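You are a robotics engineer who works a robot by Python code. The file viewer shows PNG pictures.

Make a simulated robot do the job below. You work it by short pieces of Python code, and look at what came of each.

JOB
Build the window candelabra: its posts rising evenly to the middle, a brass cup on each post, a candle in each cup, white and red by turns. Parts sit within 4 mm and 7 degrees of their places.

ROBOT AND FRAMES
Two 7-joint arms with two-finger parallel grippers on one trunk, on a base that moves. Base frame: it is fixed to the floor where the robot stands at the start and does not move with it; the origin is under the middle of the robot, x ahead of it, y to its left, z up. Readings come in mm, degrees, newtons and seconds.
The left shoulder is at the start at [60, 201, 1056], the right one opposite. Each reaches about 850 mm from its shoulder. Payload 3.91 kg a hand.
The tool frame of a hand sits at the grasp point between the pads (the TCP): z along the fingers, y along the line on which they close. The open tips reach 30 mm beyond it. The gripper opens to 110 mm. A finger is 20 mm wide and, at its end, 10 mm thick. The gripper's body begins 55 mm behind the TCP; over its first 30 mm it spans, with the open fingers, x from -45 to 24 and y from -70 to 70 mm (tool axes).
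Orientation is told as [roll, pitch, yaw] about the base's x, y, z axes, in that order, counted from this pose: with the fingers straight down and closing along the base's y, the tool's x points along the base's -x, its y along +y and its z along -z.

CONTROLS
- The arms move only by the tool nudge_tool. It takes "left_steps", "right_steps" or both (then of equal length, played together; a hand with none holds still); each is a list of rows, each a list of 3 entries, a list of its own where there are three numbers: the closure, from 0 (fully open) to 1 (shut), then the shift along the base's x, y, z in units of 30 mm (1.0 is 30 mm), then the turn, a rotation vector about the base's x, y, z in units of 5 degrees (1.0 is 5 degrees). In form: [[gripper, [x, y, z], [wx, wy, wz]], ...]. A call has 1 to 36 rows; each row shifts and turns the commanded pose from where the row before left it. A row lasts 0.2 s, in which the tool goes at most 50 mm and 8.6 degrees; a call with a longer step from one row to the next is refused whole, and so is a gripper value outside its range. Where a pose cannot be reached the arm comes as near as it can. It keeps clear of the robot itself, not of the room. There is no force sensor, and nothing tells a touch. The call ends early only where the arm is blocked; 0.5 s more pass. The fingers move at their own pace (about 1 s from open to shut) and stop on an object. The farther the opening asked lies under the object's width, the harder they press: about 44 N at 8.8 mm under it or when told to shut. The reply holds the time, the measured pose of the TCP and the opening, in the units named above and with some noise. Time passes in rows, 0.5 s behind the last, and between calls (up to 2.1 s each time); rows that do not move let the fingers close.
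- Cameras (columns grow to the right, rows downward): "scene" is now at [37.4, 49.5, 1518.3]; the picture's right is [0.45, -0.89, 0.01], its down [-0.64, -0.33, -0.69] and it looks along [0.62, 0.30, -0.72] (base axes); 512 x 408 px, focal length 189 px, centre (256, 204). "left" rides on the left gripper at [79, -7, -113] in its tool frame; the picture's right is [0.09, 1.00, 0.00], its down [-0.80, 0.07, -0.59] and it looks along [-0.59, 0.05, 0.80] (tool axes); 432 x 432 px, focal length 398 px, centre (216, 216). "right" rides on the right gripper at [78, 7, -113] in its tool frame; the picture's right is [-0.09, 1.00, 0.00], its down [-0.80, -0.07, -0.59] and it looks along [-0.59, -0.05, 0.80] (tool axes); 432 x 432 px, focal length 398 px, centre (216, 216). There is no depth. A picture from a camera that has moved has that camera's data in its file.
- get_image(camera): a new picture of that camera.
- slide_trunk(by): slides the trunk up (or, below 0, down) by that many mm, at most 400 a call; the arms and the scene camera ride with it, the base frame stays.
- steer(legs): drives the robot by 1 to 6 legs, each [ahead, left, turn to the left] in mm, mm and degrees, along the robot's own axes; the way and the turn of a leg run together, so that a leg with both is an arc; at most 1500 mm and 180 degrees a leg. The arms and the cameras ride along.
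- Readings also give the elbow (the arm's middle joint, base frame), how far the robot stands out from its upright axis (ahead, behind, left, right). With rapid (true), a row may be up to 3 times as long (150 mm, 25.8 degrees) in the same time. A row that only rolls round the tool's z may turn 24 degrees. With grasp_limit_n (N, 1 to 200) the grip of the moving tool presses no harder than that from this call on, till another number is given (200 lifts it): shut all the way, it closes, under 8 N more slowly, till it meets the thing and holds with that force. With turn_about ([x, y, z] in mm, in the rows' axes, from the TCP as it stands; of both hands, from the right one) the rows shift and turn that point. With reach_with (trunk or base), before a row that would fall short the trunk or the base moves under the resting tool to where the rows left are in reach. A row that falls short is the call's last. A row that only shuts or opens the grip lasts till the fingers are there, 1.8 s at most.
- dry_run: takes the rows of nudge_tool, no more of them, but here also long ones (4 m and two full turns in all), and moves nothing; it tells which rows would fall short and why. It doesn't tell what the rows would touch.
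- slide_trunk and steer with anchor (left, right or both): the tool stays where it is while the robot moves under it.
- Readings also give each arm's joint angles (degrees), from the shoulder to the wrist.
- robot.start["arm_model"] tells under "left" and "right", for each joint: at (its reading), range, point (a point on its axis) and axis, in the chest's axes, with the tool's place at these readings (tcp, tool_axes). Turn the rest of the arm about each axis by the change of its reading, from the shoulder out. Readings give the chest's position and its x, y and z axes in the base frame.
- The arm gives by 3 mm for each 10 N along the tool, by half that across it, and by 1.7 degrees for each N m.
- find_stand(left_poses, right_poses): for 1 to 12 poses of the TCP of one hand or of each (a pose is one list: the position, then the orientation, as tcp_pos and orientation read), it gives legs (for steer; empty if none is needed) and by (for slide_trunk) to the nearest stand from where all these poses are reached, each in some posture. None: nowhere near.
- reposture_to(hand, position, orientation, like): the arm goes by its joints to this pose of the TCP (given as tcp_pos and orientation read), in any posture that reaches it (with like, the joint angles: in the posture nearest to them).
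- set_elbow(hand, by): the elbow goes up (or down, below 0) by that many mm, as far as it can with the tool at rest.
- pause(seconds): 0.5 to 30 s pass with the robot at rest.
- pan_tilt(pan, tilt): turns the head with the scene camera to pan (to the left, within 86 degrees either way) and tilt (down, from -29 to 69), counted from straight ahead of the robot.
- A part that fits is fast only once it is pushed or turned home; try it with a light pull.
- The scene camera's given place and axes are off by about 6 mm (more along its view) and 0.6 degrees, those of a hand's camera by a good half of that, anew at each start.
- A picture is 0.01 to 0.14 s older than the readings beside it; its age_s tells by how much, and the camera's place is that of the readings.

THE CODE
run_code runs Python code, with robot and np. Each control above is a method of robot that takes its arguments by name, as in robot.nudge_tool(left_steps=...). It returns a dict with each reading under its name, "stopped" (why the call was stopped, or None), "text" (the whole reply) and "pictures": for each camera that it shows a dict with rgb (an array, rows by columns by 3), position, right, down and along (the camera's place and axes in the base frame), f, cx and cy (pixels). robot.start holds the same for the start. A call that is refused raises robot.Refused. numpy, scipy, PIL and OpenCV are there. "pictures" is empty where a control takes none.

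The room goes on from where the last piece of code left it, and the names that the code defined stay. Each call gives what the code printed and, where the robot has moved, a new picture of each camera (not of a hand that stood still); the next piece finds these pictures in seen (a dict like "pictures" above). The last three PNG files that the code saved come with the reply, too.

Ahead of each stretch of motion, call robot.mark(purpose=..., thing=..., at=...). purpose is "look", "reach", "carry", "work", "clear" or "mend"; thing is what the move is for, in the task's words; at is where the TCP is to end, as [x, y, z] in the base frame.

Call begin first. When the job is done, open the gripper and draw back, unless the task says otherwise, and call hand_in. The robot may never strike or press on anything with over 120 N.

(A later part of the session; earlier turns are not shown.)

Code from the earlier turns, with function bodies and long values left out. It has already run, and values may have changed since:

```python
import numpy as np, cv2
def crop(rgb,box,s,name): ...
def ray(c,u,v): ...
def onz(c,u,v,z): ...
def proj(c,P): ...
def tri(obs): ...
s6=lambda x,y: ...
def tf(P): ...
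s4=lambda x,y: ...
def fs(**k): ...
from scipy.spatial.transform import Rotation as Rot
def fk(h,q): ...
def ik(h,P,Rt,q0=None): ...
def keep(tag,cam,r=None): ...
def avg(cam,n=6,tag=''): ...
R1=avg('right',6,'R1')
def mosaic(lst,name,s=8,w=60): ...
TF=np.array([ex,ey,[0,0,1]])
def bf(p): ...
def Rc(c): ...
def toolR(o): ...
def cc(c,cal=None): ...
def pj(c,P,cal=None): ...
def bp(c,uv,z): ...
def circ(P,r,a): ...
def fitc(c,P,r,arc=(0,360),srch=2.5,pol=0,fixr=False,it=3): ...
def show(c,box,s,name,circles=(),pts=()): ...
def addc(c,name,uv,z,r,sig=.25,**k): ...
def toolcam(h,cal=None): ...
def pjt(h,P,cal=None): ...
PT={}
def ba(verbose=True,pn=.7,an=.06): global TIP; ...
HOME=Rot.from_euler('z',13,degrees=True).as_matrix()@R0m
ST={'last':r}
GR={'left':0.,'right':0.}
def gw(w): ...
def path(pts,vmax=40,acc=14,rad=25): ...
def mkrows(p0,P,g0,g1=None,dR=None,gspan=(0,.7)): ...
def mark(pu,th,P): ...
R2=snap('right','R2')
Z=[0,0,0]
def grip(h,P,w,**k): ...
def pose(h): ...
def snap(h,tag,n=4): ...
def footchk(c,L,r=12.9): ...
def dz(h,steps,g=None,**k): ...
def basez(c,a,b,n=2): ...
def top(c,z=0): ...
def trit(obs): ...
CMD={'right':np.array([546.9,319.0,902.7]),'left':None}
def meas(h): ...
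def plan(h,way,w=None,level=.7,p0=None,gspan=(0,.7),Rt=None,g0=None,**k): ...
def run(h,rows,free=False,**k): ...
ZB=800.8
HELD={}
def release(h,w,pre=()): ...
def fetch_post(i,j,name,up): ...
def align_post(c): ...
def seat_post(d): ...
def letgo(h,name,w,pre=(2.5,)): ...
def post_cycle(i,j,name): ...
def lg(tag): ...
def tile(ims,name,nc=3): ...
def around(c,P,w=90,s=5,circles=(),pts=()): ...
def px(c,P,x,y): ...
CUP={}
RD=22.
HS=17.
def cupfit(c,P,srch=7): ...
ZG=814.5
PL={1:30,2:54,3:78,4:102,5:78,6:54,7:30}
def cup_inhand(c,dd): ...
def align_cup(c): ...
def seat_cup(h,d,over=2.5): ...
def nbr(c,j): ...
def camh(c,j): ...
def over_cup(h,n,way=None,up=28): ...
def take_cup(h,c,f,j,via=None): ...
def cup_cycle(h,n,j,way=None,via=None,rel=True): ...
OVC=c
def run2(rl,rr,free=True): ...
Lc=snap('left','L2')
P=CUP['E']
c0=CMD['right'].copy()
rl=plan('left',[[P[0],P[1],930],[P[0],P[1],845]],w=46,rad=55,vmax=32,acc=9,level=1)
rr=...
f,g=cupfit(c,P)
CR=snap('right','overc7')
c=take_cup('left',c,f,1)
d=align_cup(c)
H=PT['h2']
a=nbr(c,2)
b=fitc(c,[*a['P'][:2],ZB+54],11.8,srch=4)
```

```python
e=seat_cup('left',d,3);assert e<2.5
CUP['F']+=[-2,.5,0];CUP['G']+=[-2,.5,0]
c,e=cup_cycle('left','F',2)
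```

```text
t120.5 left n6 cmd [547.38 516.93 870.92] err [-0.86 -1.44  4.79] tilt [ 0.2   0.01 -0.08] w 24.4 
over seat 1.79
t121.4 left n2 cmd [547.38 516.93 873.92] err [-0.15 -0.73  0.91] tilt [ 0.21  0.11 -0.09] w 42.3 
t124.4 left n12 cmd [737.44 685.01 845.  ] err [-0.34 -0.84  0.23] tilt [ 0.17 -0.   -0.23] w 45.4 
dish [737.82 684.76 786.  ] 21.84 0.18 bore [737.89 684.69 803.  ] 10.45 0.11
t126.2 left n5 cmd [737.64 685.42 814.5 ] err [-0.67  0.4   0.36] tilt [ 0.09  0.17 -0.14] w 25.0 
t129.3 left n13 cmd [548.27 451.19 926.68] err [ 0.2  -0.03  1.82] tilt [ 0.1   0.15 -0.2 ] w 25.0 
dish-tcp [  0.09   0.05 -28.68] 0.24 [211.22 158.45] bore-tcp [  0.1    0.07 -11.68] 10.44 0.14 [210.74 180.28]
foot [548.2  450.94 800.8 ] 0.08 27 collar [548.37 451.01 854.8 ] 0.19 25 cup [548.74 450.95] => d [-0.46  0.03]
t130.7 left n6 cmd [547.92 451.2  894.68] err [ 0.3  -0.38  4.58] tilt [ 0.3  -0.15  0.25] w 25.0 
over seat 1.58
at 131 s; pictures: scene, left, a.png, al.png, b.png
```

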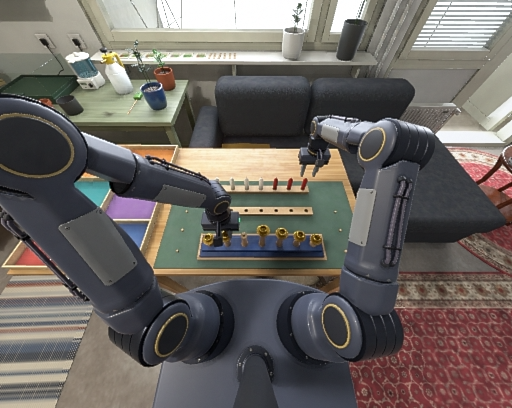

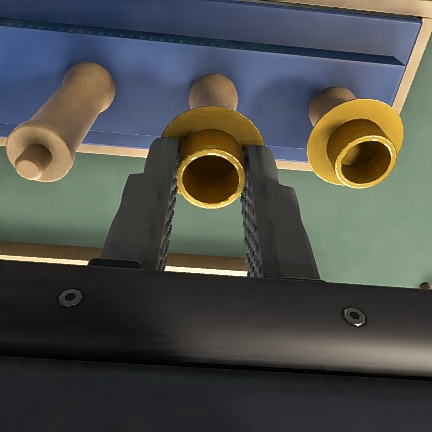

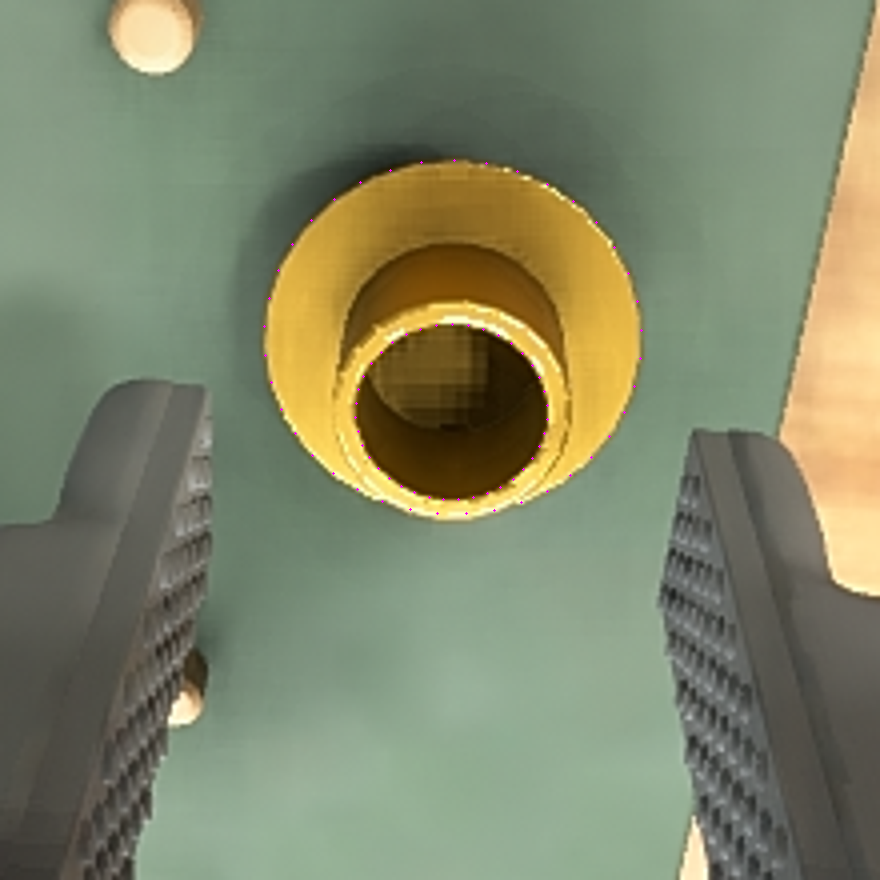

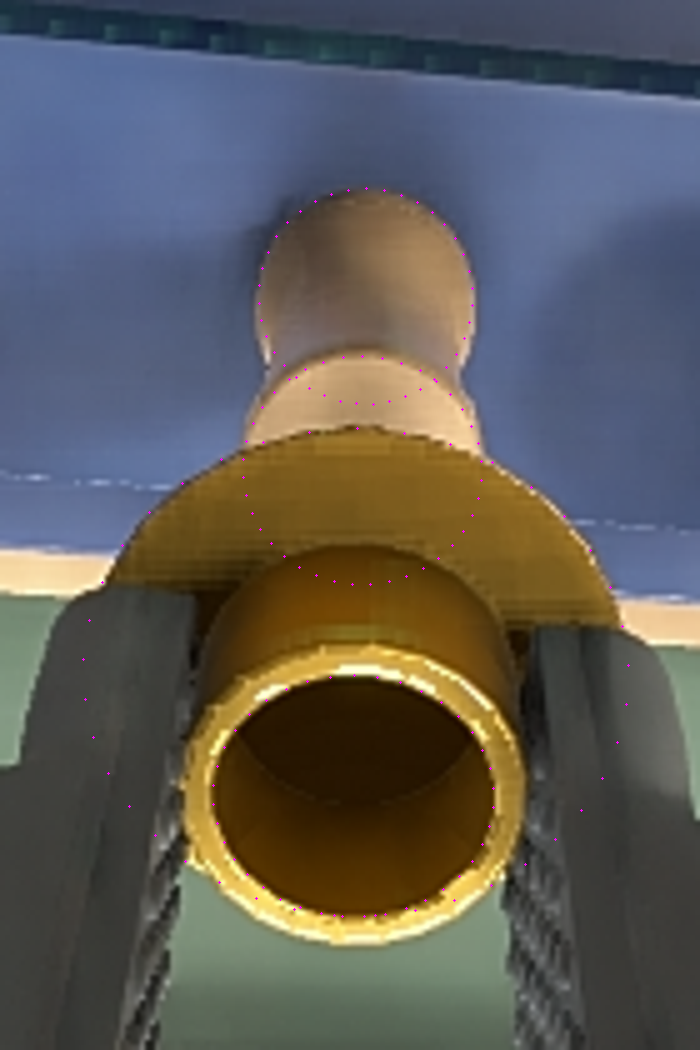

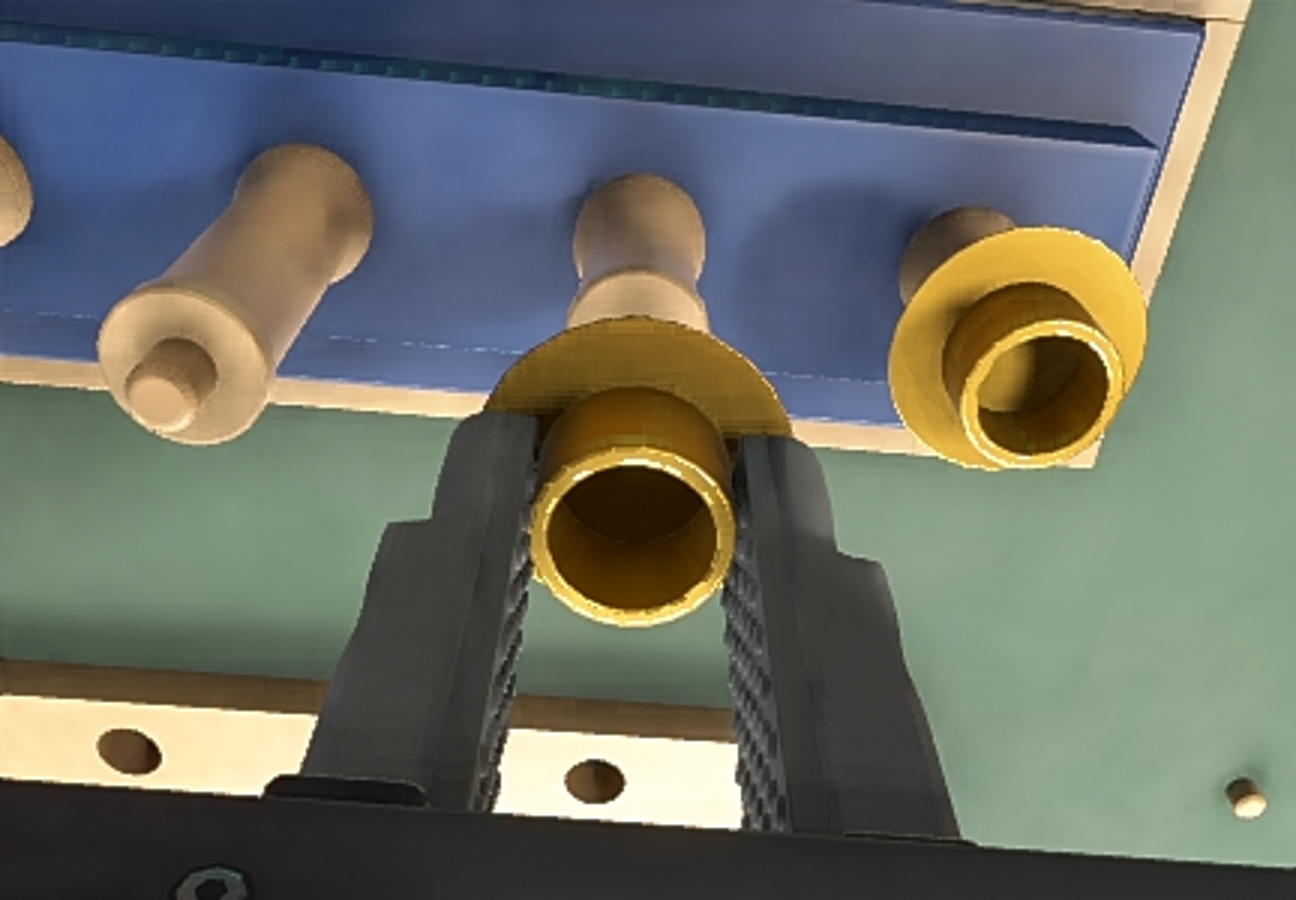

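```python
c,e=cup_cycle('left','G',3)
CH3=c
```

```text
t131.6 left n2 cmd [547.92 451.2  897.68] err [-0.36 -0.75 -0.67] tilt [-0.15  0.08  0.26] w 41.9 
t134.6 left n13 cmd [820.76 603.91 845.  ] err [-0.24 -0.27 -0.81] tilt [ 0.04 -0.24  0.12] w 46.1 
dish [819.99 604.92 786.  ] 21.96 0.17 bore [820.1  604.89 803.  ] 10.49 0.11
t136.4 left n5 cmd [820.17 604.88 814.5 ] err [ 0.01  0.28 -0.15] tilt [ 0.11 -0.06  0.03] w 24.5 
t139.7 left n14 cmd [548.49 385.13 950.42] err [-0.42 -1.82  0.02] tilt [ 0.05 -0.07  0.06] w 24.5 
dish-tcp [ -0.31  -0.05 -28.42] 0.18 [211.33 157.61] bore-tcp [ -0.31   0.05 -11.42] 10.44 0.19 [210.89 179.59]
foot [547.86 384.04 800.8 ] 0.08 28 collar [547.94 384.23 878.8 ] 0.1 25 cup [547.64 382.83] => d [0.26 1.31]
t141.3 left n6 cmd [548.54 385.53 918.42] err [ 0.37 -0.22  3.77] tilt [ 0.1  -0.02  0.1 ] w 24.5 
over seat 0.77
at 141 s; pictures: scene, left, a.png, al.png, b.png
```

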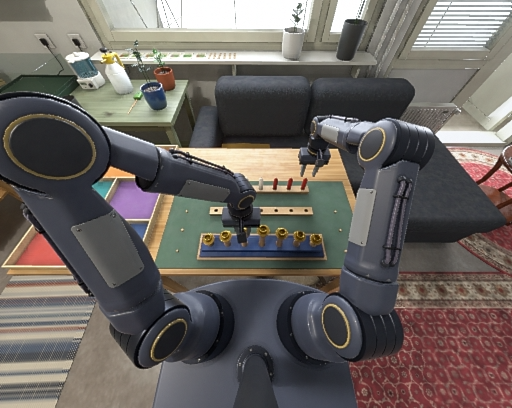

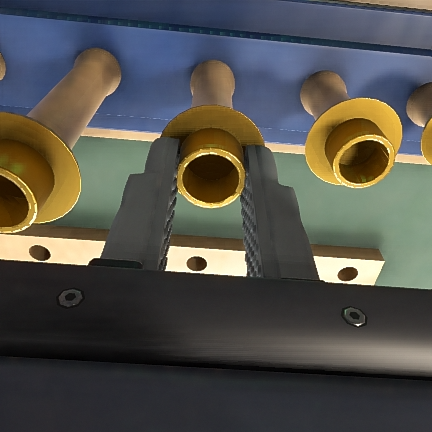

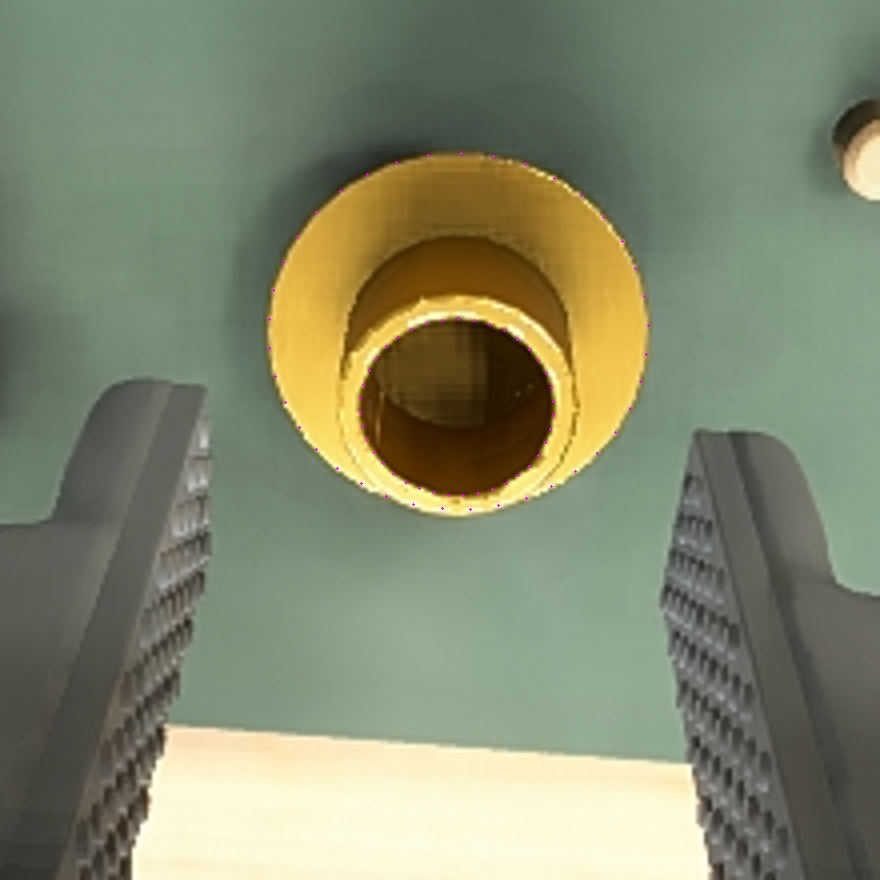

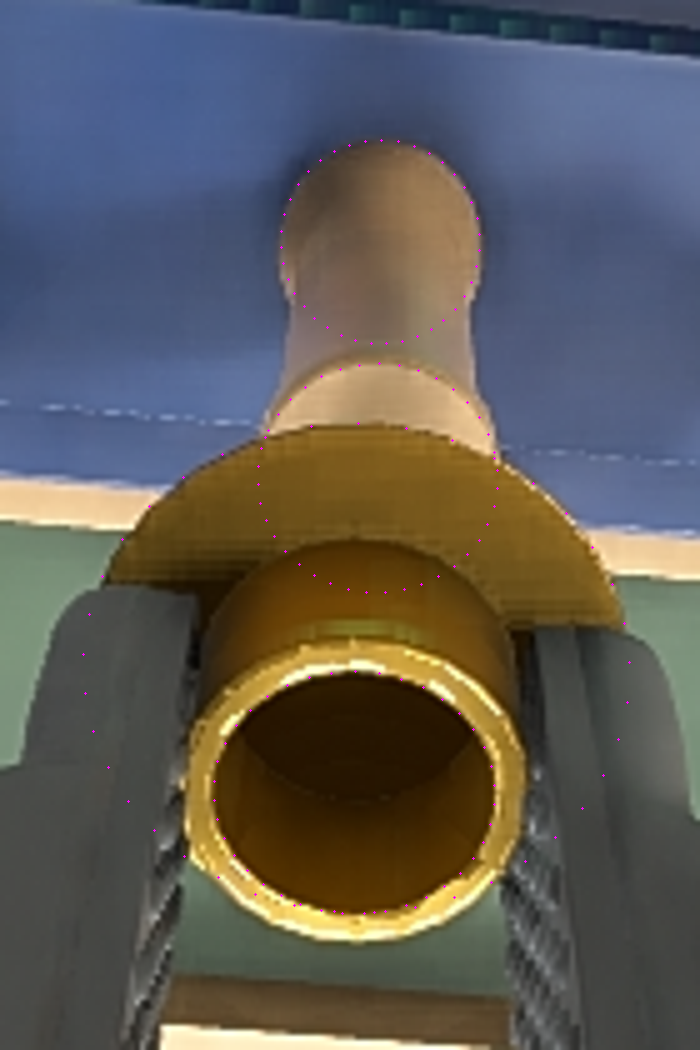

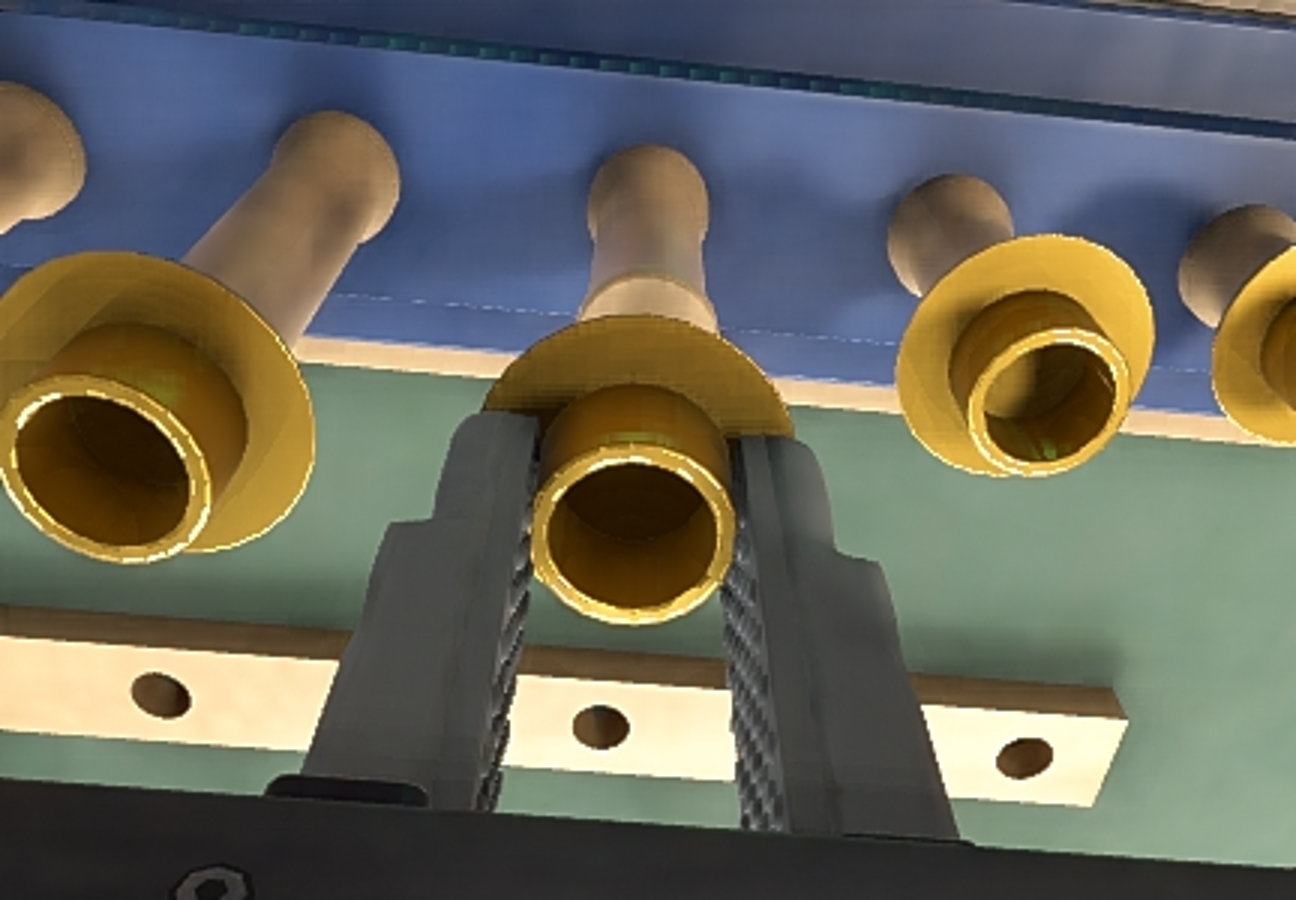

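```python
CR2=snap('right','overc7b')
for z in (788,791,794):
    a=fitc(CR,bp(CR,(631/3,258/3),z),11,arc=(95,265),srch=3);b=fitc(CR,bp(CR,(978/3,226/3),z),11,arc=(140,290),srch=3);o=fitc(OVC,[829,122,z],11,arc=(150,300),srch=8,fixr=True);r2=fitc(R2,[829,122,z],11,arc=(95,265),srch=4,fixr=True)
    print(z,a['P'],round(a['r'],2),b['P'],round(b['r'],2),o['P'],r2['P'])
print('wick7',trit([(CR,(627/3,461/3)),(R2,(678/3,862/3))]),'tip7',trit([(CR,(628/3,437/3)),(R2,(678/3,843/3))]))
print('tip5',trit([(R2,(1270/3,808/3)),(R1,(585/5,1013/5+20))]))
for z in (860,863,866,869):print(z,bp(CR,(628/3,437/3),z),bp(CR,(1099/3,402/3),z),'wick',bp(CR,(627/3,461/3),z+6),bp(CR,(1114/3,423/3),z+6))
c=lg('gripA');t=c['tcp']
for dep in (12,14,16,18): 
    f=fitc(c,[t[0]-.5,t[1],t[2]-12.5-dep],10.4,arc=(-45,45),srch=6,fixr=True);print(dep,f['P']-t,f['n'])
tile([show(CR,(170,50,260,170),8,None),show(R2,(185,190,275,310),8,None)],'a.png')
```

```text
788 [831.28 123.34 788.  ] 11.02 [831.21 190.27 788.  ] 11.17 [829.29 123.07 788.  ] [831.21 122.33 788.  ]
791 [830.25 123.46 791.  ] 10.87 [830.18 189.53 791.  ] 11.02 [828.59 122.22 791.  ] [829.12 122.45 791.  ]
794 [829.22 123.59 794.  ] 10.73 [829.15 188.78 794.  ] 10.87 [827.92 121.36 794.  ] [827.04 122.55 794.  ]
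wick7 (array([832.78, 122.67, 867.09]), [0.62, 0.62]) tip7 (array([831.36, 122.87, 862.49]), [0.64, 0.64])
tip5 (array([827.48, 254.06, 866.28]), [0.08, 0.08])
860 [832.6  123.36 860.  ] [832.56 191.58 860.  ] wick [833.33 123.23 866.  ] [832.94 191.92 866.  ]
863 [831.08 123.54 863.  ] [831.04 190.47 863.  ] wick [831.74 123.41 869.  ] [831.35 190.76 869.  ]
866 [829.56 123.71 866.  ] [829.52 189.36 866.  ] wick [830.14 123.6  872.  ] [829.76 189.6  872.  ]
869 [828.03 123.89 869.  ] [828.   188.24 869.  ] wick [828.54 123.79 875.  ] [828.17 188.44 875.  ]
numpy/_core/fromnumeric.py:3860: RuntimeWarning: Mean of empty slice.
  return _methods._mean(a, axis=axis, dtype=dtype,
numpy/_core/_methods.py:144: RuntimeWarning: invalid value encountered in scalar divide
  ret = ret.dtype.type(ret / rcount)
12 [ -0.5   0.  -24.5] 0
14 [ -2.53  -0.11 -26.5 ] 6
16 [ -1.26  -0.31 -28.5 ] 7
18 [  0.03  -0.52 -30.5 ] 7
at 141 s; pictures: a.png
```

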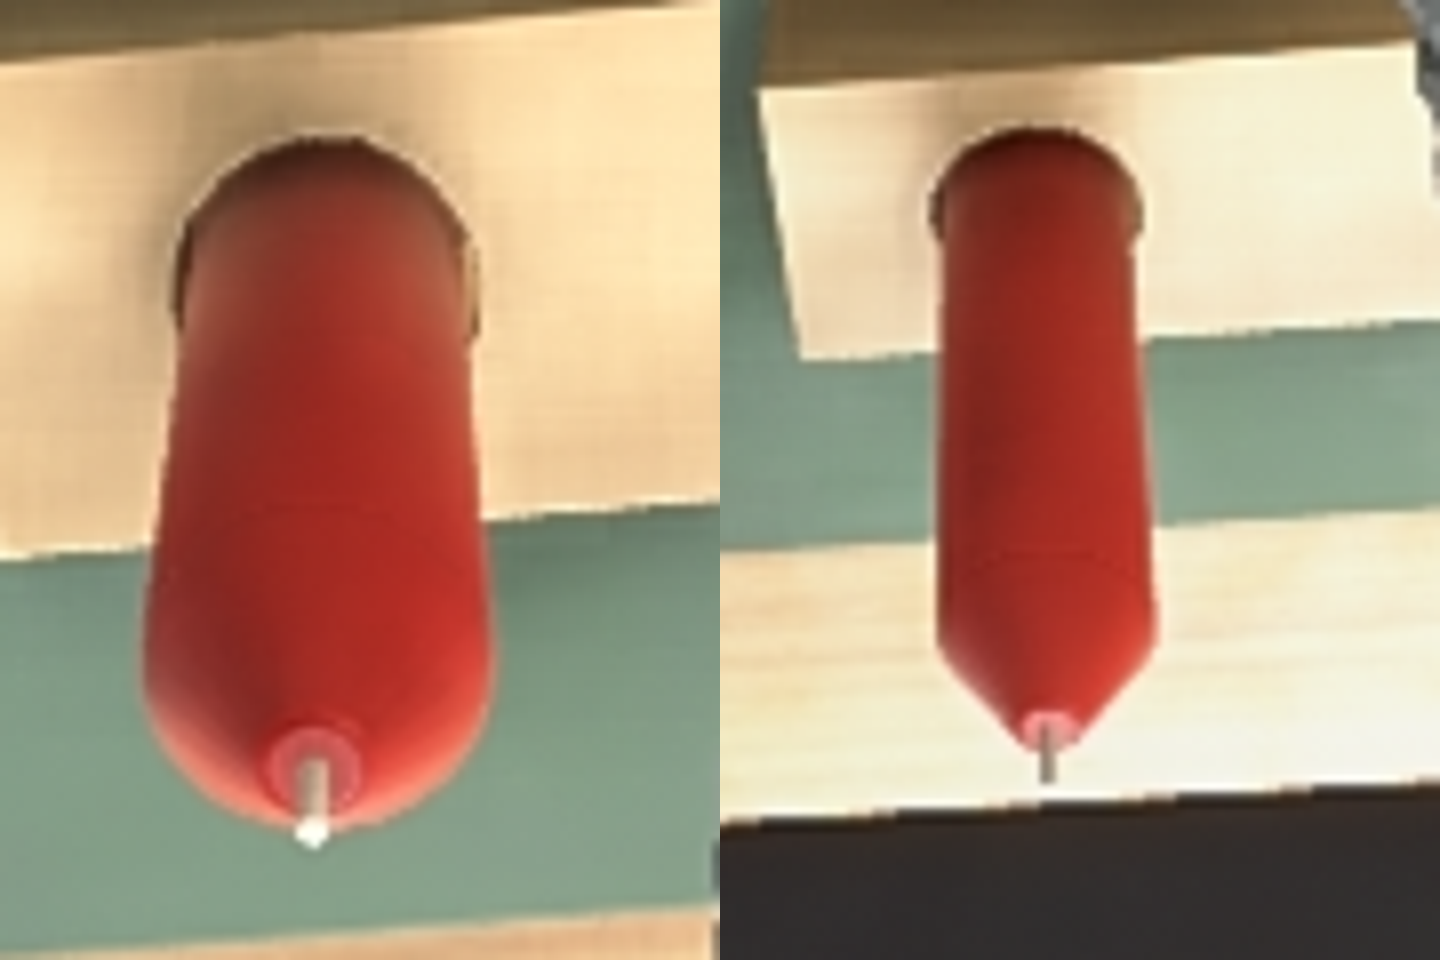

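```python
CAN={i:np.array([829.3-.22*(7-i),122.2+66.03*(7-i),846.]) for i in range(1,8)}
ZTIP=865.
def grip_candle(h,i,name,way=None,up=26):
    P=CAN[i];c0=CMD[h].copy();mark('reach',name,P)
    if way is None: way=[[c0[0],c0[1],c0[2]+up],[c0[0]+75,c0[1],c0[2]+up],[P[0],P[1],915]]
    run(h,plan(h,way+[P],w=38,rad=[15,45,30][-len(way):],vmax=44,acc=11)+[[1.0,Z,Z]],grasp_limit_n=25)
    w=ST['last'][h+'_gripper_width'];assert 15<w<22,w
    HELD.update(name=name,i=i,zg=.5*(meas(h)[0][2]+P[2]))
    return snap(h,f'gc{i}')
letgo('left','brass cup',38,pre=(3,))
g=grip_candle('left',2,'white candle')
t=g['tcp'];show(g,(60,30,380,290),4,'a.png',[([*CAN[2][:2],791],10.9),([*CAN[2][:2],865],2.4),([*CAN[2][:2],851],9.7),([*CAN[1][:2],791],10.9),([*CAN[3][:2],791],10.9)])
```

```text
t141.9 left n2 cmd [548.54 385.53 921.42] err [0.14 0.51 0.29] tilt [0.12 0.08 0.03] w 38.6 
t146.4 left n14 cmd [828.2  452.35 846.  ] err [ 0.76 -0.15 -1.01] tilt [ 0.26 -0.1   0.06] w 19.0
at 146 s; pictures: scene, left, a.png
```

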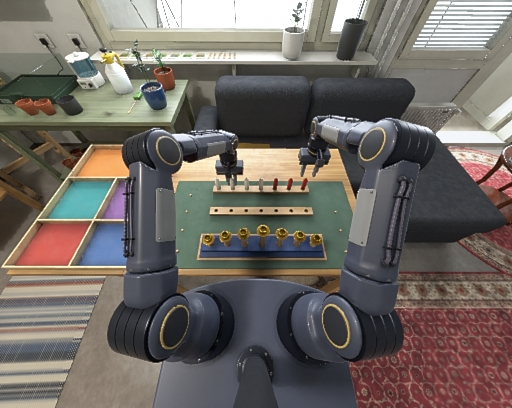

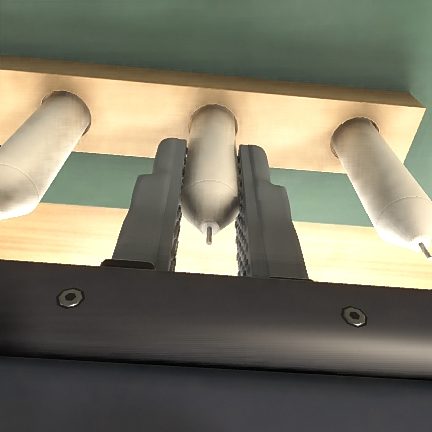

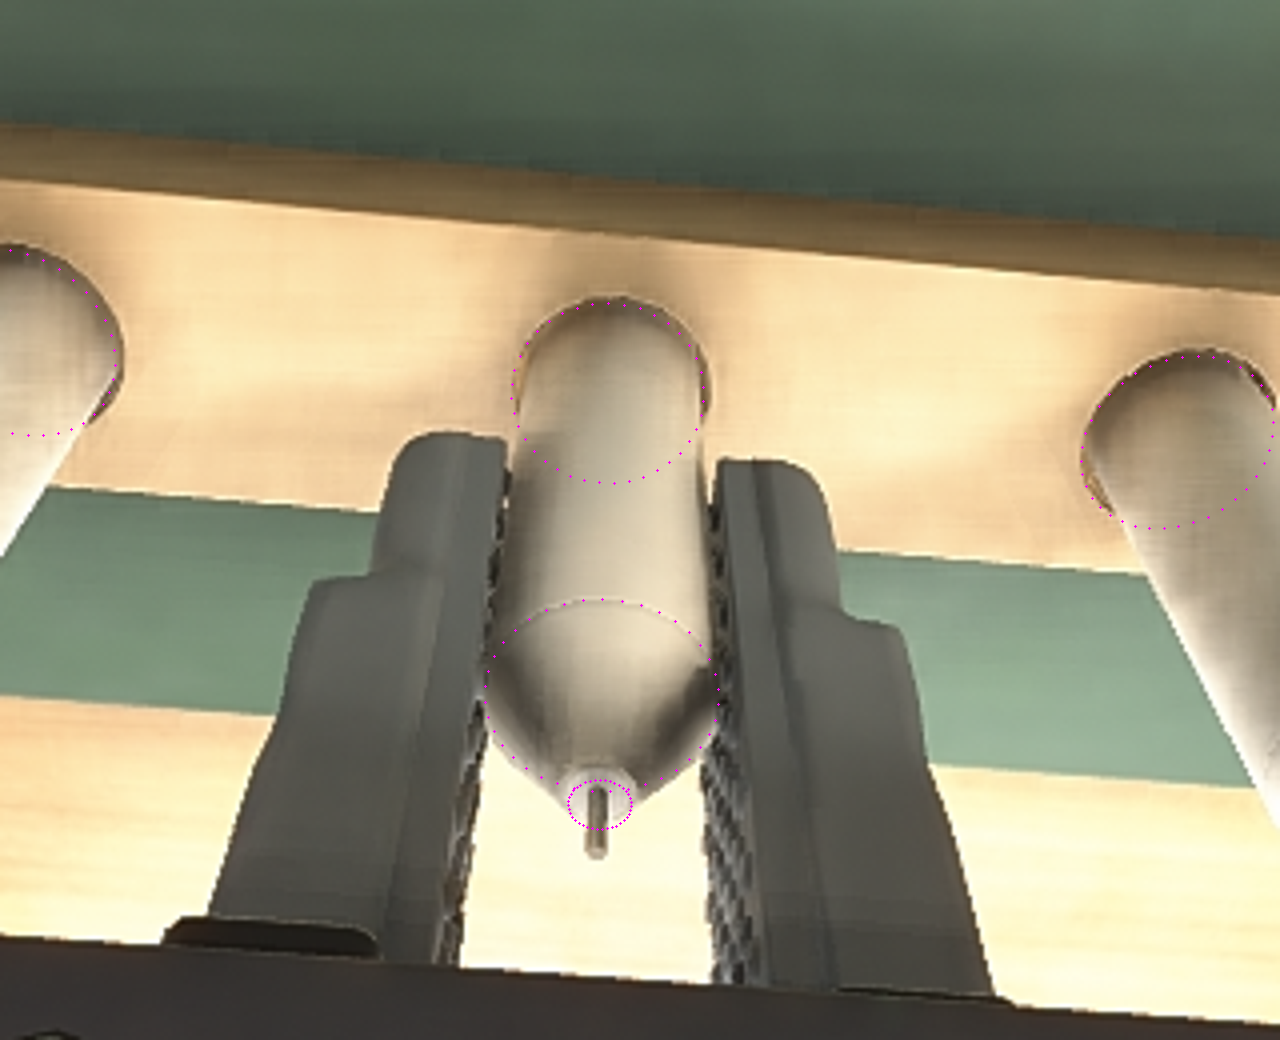

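```python
ZCB=773.5
def carry_candle(h,j):
    H=PT[f'h{j}'].copy();H[0]+=.5;H[1]-=.4;L=HELD['zg']-ZCB;zs=ZB+PL[j]+14+L;c0=CMD[h].copy();HELD.update(j=j,L=L,zs=zs)
    mark('carry',HELD['name'],[H[0],H[1],zs]);zh=zs+17+18
    zv=max(zh+4,905)
    way=[[c0[0],c0[1],c0[2]+55],[765,c0[1]+.1*(H[1]-c0[1]),max(c0[2]+65,.5*(c0[2]+55+zv)-15)],[615,H[1]-.08*(H[1]-c0[1]),zv],[H[0],H[1],zh]]
    run(h,plan(h,way,rad=[24,40,45],vmax=42,acc=9,level=0),free=True)
    return snap(h,f'canhov{j}')
t=g['tcp'];hh=fitc(g,[*CAN[2][:2],791],10.9,arc=(95,265),srch=4);print(hh['P']-t,hh['r'])
inh=g['tR'].T@(hh['P']-t);print('hole in tool',inh)
c=carry_candle('left',3);t=c['tcp']
H=PT['h3']
show(c,(130,40,300,260),5,'a.png',[([H[0],H[1],ZB+78+14],22),([H[0],H[1],ZB+78+31],10.4),([t[0]-1,t[1],t[2]-HELD['L']],9.6)])
```

```text
[ -1.67   0.52 -53.69] 11.225714583501608
hole in tool [ 1.77  0.23 53.69]
t150.3 left n14 cmd [548.49 385.13 999.8 ] err [0.01 1.42 0.07] tilt [ 0.1  -0.26  0.05] w 18.9
at 150 s; pictures: scene, left, a.png
```

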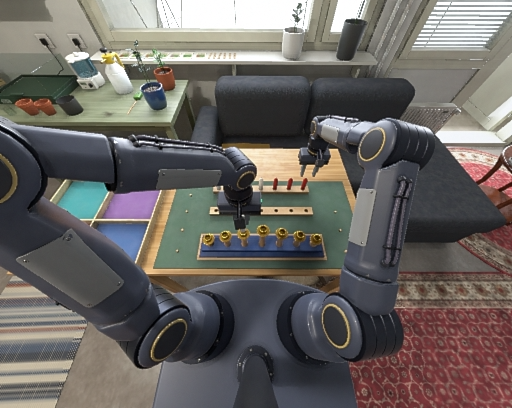

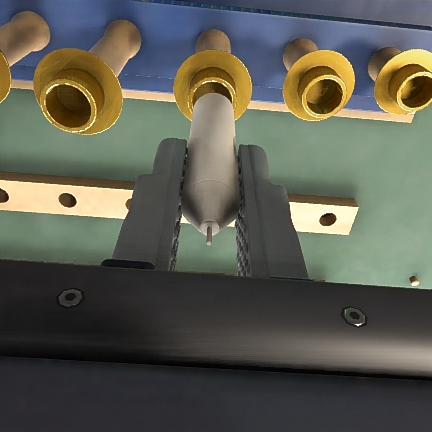

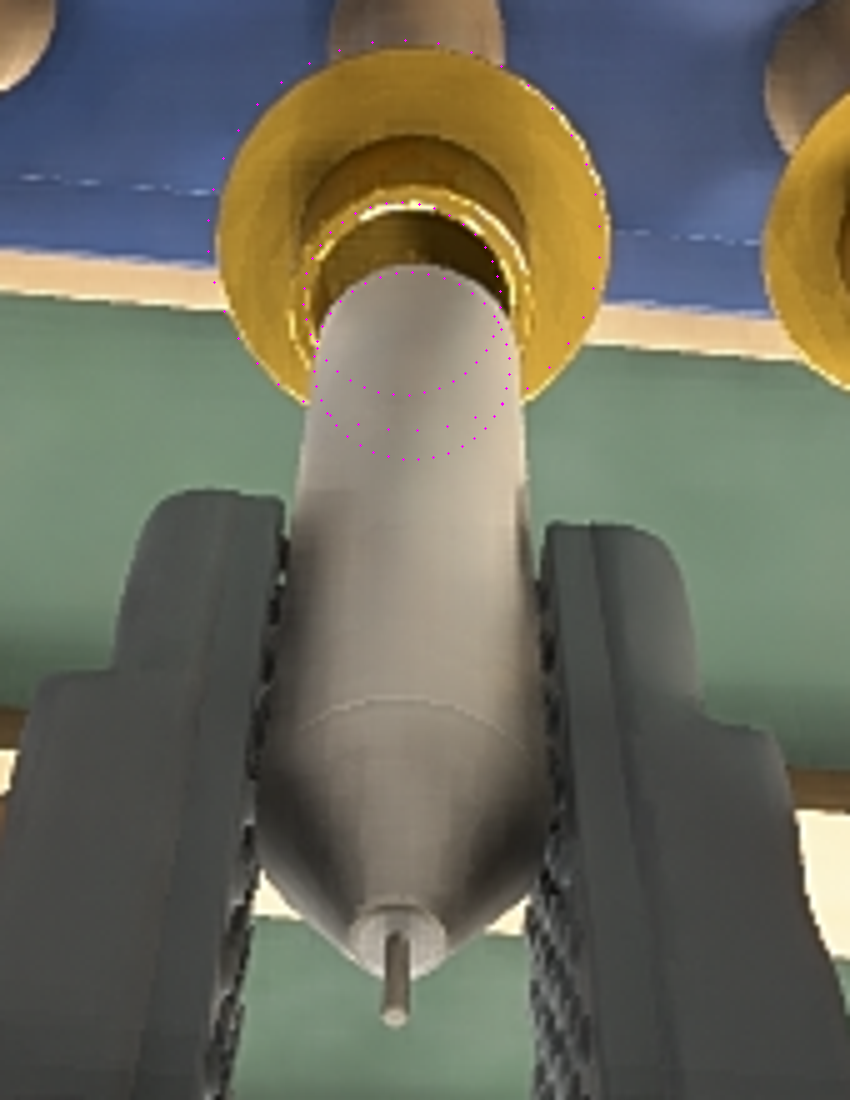

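```python
def align_candle(c,verbose=False):
    j=HELD['j'];t=c['tcp'];H=PT[f'h{j}'];zd=ZB+PL[j]+14
    f=fitc(c,[H[0]+.5,H[1],zd],RD,arc=(50,310),srch=6,fixr=True);f=fitc(c,f['P'],RD,arc=(50,310),srch=2)
    g=fitc(c,f['P']+[0,0,HS],10.4,arc=(110,250),pol=-1,srch=2.5,fixr=True)
    b=fitc(c,[t[0]-.7,t[1],t[2]-HELD['L']],RC,arc=(100,260),srch=5,fixr=True)
    tp=fitc(c,[b['P'][0],b['P'][1],t[2]+ZTIP-HELD['zg']],2.5,srch=4,fixr=True,pol=1)
    d=.5*(f['P'][:2]+g['P'][:2])-b['P'][:2]
    print('dish',f['P'],round(f['r'],2),round(f['rms'],2),'bore',g['P'],round(g['rms'],2),'\nend-tcp',b['P']-t,round(b['rms'],2),b['n'],'tip-tcp',tp['P']-t,round(tp['rms'],2),'=> d',d)
    show(c,(150,30,280,250),5,'al.png',[(f['P'],f['r']),(g['P'],10.4),(b['P'],RC),(tp['P'],2.5)]);return d
t=c['tcp']
for L in (69,72,75):
    b=fitc(c,[t[0]-1,t[1],t[2]-L],9.8,arc=(95,265),srch=5);print(L,b['P']-t,b['r'],b['rms'])
RC=9.9
d=align_candle(c)
```

```text
69 [ -2.63   0.36 -69.  ] 9.874880770846026 0.09468822553412576
72 [ -1.41   0.45 -72.  ] 10.037933242293072 0.09603233397998756
75 [ -0.22   0.53 -75.  ] 10.182965055782939 0.0956172429271856
dish [548.7 386.7 892.8] 22.08 0.13 bore [548.59 386.58 909.8 ] 0.09 
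end-tcp [ -1.58   0.41 -72.  ] 0.1 32 tip-tcp [-1.56  0.47 19.5 ] 0.46 => d [ 1.38 -0.49]
at 150 s; pictures: al.png
```

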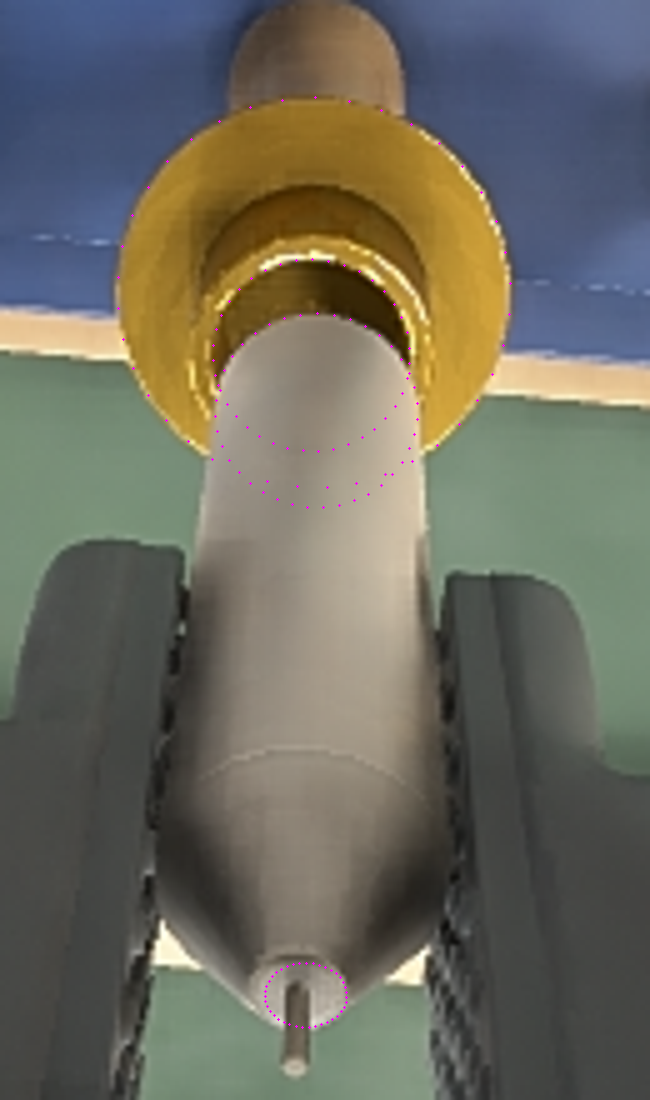

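```python
RC=10.0;d=align_candle(c)
def enter_candle(h,d):
    c0=CMD[h].copy();xy=c0[:2]+d;zs=HELD['zs'];assert np.linalg.norm(d)<4.5
    run(h,plan(h,[[*xy,zs+24],[*xy,zs+10]],level=0,vmax=7,acc=7,rad=3));e=meas(h)[0][2]-CMD[h][2];return e
e=enter_candle('left',d)
c2=snap('left','canin3');align_candle(c2)
```

```text
dish [548.7 386.7 892.8] 22.08 0.13 bore [548.59 386.58 909.8 ] 0.09 
end-tcp [ -1.45   0.42 -72.  ] 0.1 32 tip-tcp [-1.55  0.46 19.5 ] 0.5 => d [ 1.26 -0.5 ]
t151.6 left n5 cmd [549.76 385.34 974.8 ] err [ 0.34 -0.26 -0.68] tilt [ 0.15 -0.18  0.06] w 18.9 
dish [548.75 385.27 892.8 ] 22.01 0.18 bore [548.57 385.27 909.8 ] 0.08 
end-tcp [  0.62   0.67 -72.  ] 0.29 30 tip-tcp [ 0.66  0.43 19.5 ] 0.24 => d [-2.28 -0.3 ]
at 152 s; pictures: scene, left, al.png
```

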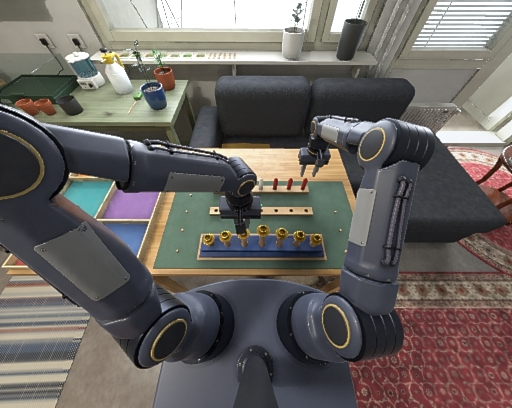

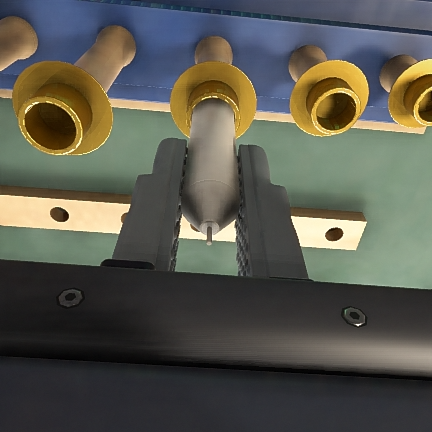

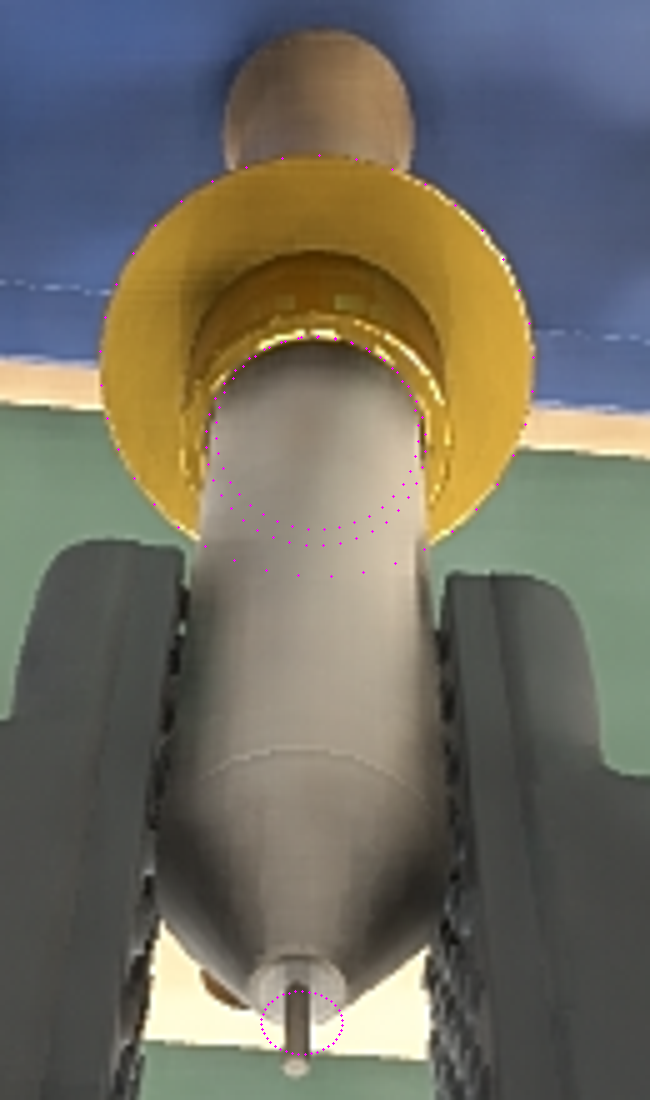

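```python
dz('left',[-5,-5,-3.5])
print('over seat',meas('left')[0][2]-HELD['zs'])
c3=snap('left','canseat3');show(c3,(0,0,432,280),3,'a.png')
```

```text
t152.5 left n3 cmd [549.76 385.34 961.3 ] err [-0.06  0.65  7.34] tilt [ 0.14 -0.15  0.07] w 18.9 
over seat 3.837200424587081
at 153 s; pictures: scene, left, a.png
```

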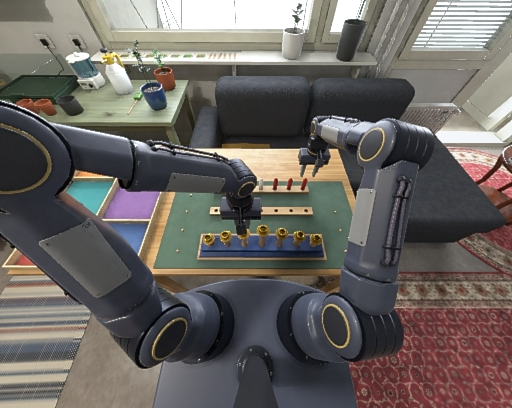

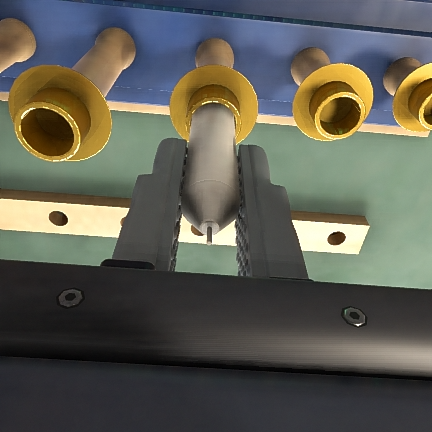

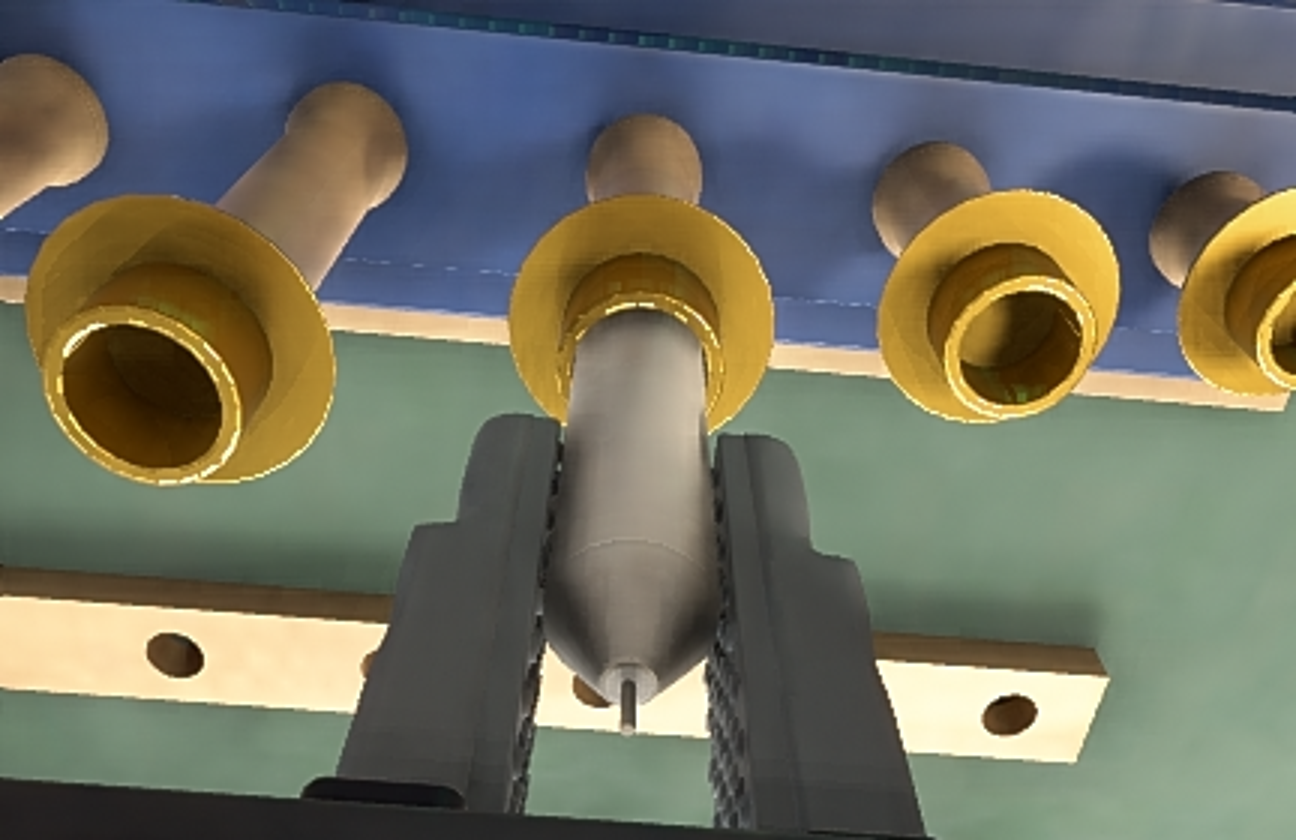

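```python
mark('work','white candle: light pull',CMD['left']+[0,0,10])
dz('left',[5,4.8])
c4=snap('left','canpull3')
for c in (c2,c3,c4):
    H=PT['h3'];f=fitc(c,[H[0]+.5,H[1],892.8],RD,arc=(50,310),srch=6,fixr=True);f=fitc(c,f['P'],RD,arc=(50,310),srch=2);g=fitc(c,[547.8,451.3,885.8],10.4,pol=-1,srch=5)
    print(c['tag'],c['tcp'],f['P'],round(f['r'],2),f['uv'],g['P'],g['uv'])
```

```text
t153.3 left n2 cmd [549.76 385.34 971.1 ] err [-0.65 -0.6  -0.53] tilt [ 0.17 -0.26  0.01] w 18.9 
canin3 [550.33 384.89 973.84] [548.75 385.27 892.8 ] 22.01 [213.4 106. ] [548.51 450.59 885.8 ] [336.04 112.05]
canseat3 [548.94 386.75 968.47] [547.5  387.59 892.8 ] 22.06 [213.95 110.52] [547.22 453.53 885.8 ] [340.13 116.52]
canpull3 [548.93 385.3  969.93] [547.83 386.14 892.8 ] 21.95 [214.08 109.77] [547.96 451.39 885.8 ] [338.09 116.11]
at 153 s; pictures: scene
```

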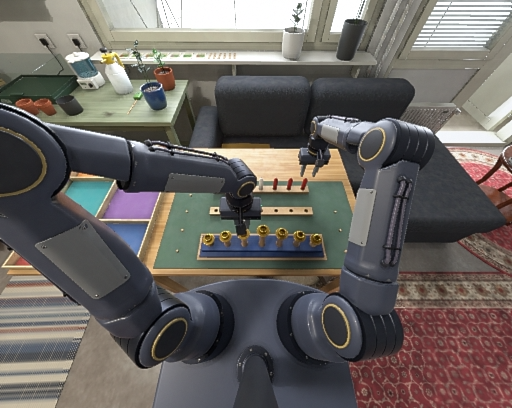

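```python
mark('carry','white candle',CMD['left']-[0,0,3])
run('left',release('left',38,[-3.2]))
def carry_candle(h,j):
    H=PT[f'h{j}'].copy();H[0]+=.8;H[1]-=.4;L=HELD['zg']-ZCB;zs=ZB+PL[j]+14+L+2.8;c0=CMD[h].copy();HELD.update(j=j,L=L,zs=zs)
    mark('carry',HELD['name'],[H[0],H[1],zs]);zh=zs+17+16
    zv=max(zh+4,905)
    way=[[c0[0],c0[1],c0[2]+55],[765,c0[1]+.1*(H[1]-c0[1]),max(c0[2]+65,.5*(c0[2]+55+zv)-15)],[622,H[1]-.06*(H[1]-c0[1]),zv],[H[0],H[1],zh]]
    run(h,plan(h,way,rad=[24,40,40],vmax=42,acc=9,level=0),free=True)
    return snap(h,f'canhov{j}')
def seat_candle(h,d):
    c0=CMD[h].copy();xy=c0[:2]+d;zs=HELD['zs'];assert np.linalg.norm(d)<4.5
    rows=plan(h,[[*xy,zs+23],[*xy,zs+1]],level=0,vmax=7,acc=7,rad=3)+[[GR[h],[0,0,-3.5/30],Z]]
    run(h,rows);e=meas(h)[0][2]-zs;print('over seat',round(e,2));return e
g=grip_candle('left',1,'white candle',up=22)
c=carry_candle('left',1);d=align_candle(c)
show(c,(0,0,432,280),3,'b.png')
```

```text
t154.2 left n2 cmd [549.76 385.34 967.9 ] err [ 0.43 -0.64 -0.28] tilt [ 0.17 -0.14  0.04] w 37.9 
t159.4 left n15 cmd [827.98 518.38 846.  ] err [ 0.2   0.25 -0.1 ] tilt [-0.22 -0.16  0.01] w 18.9 
t162.2 left n13 cmd [548.35 517.24 953.05] err [ 0.44  0.56 -0.18] tilt [-0.29 -0.2  -0.01] w 18.9 
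dish [547.81 517.03 844.8 ] 22.09 0.14 bore [547.72 516.98 861.8 ] 0.09 
end-tcp [ -1.6   -0.55 -72.45] 0.1 32 tip-tcp [-1.5   0.28 19.05] 0.12 => d [ 0.49 -0.4 ]
at 162 s; pictures: scene, left, al.png, b.png
```

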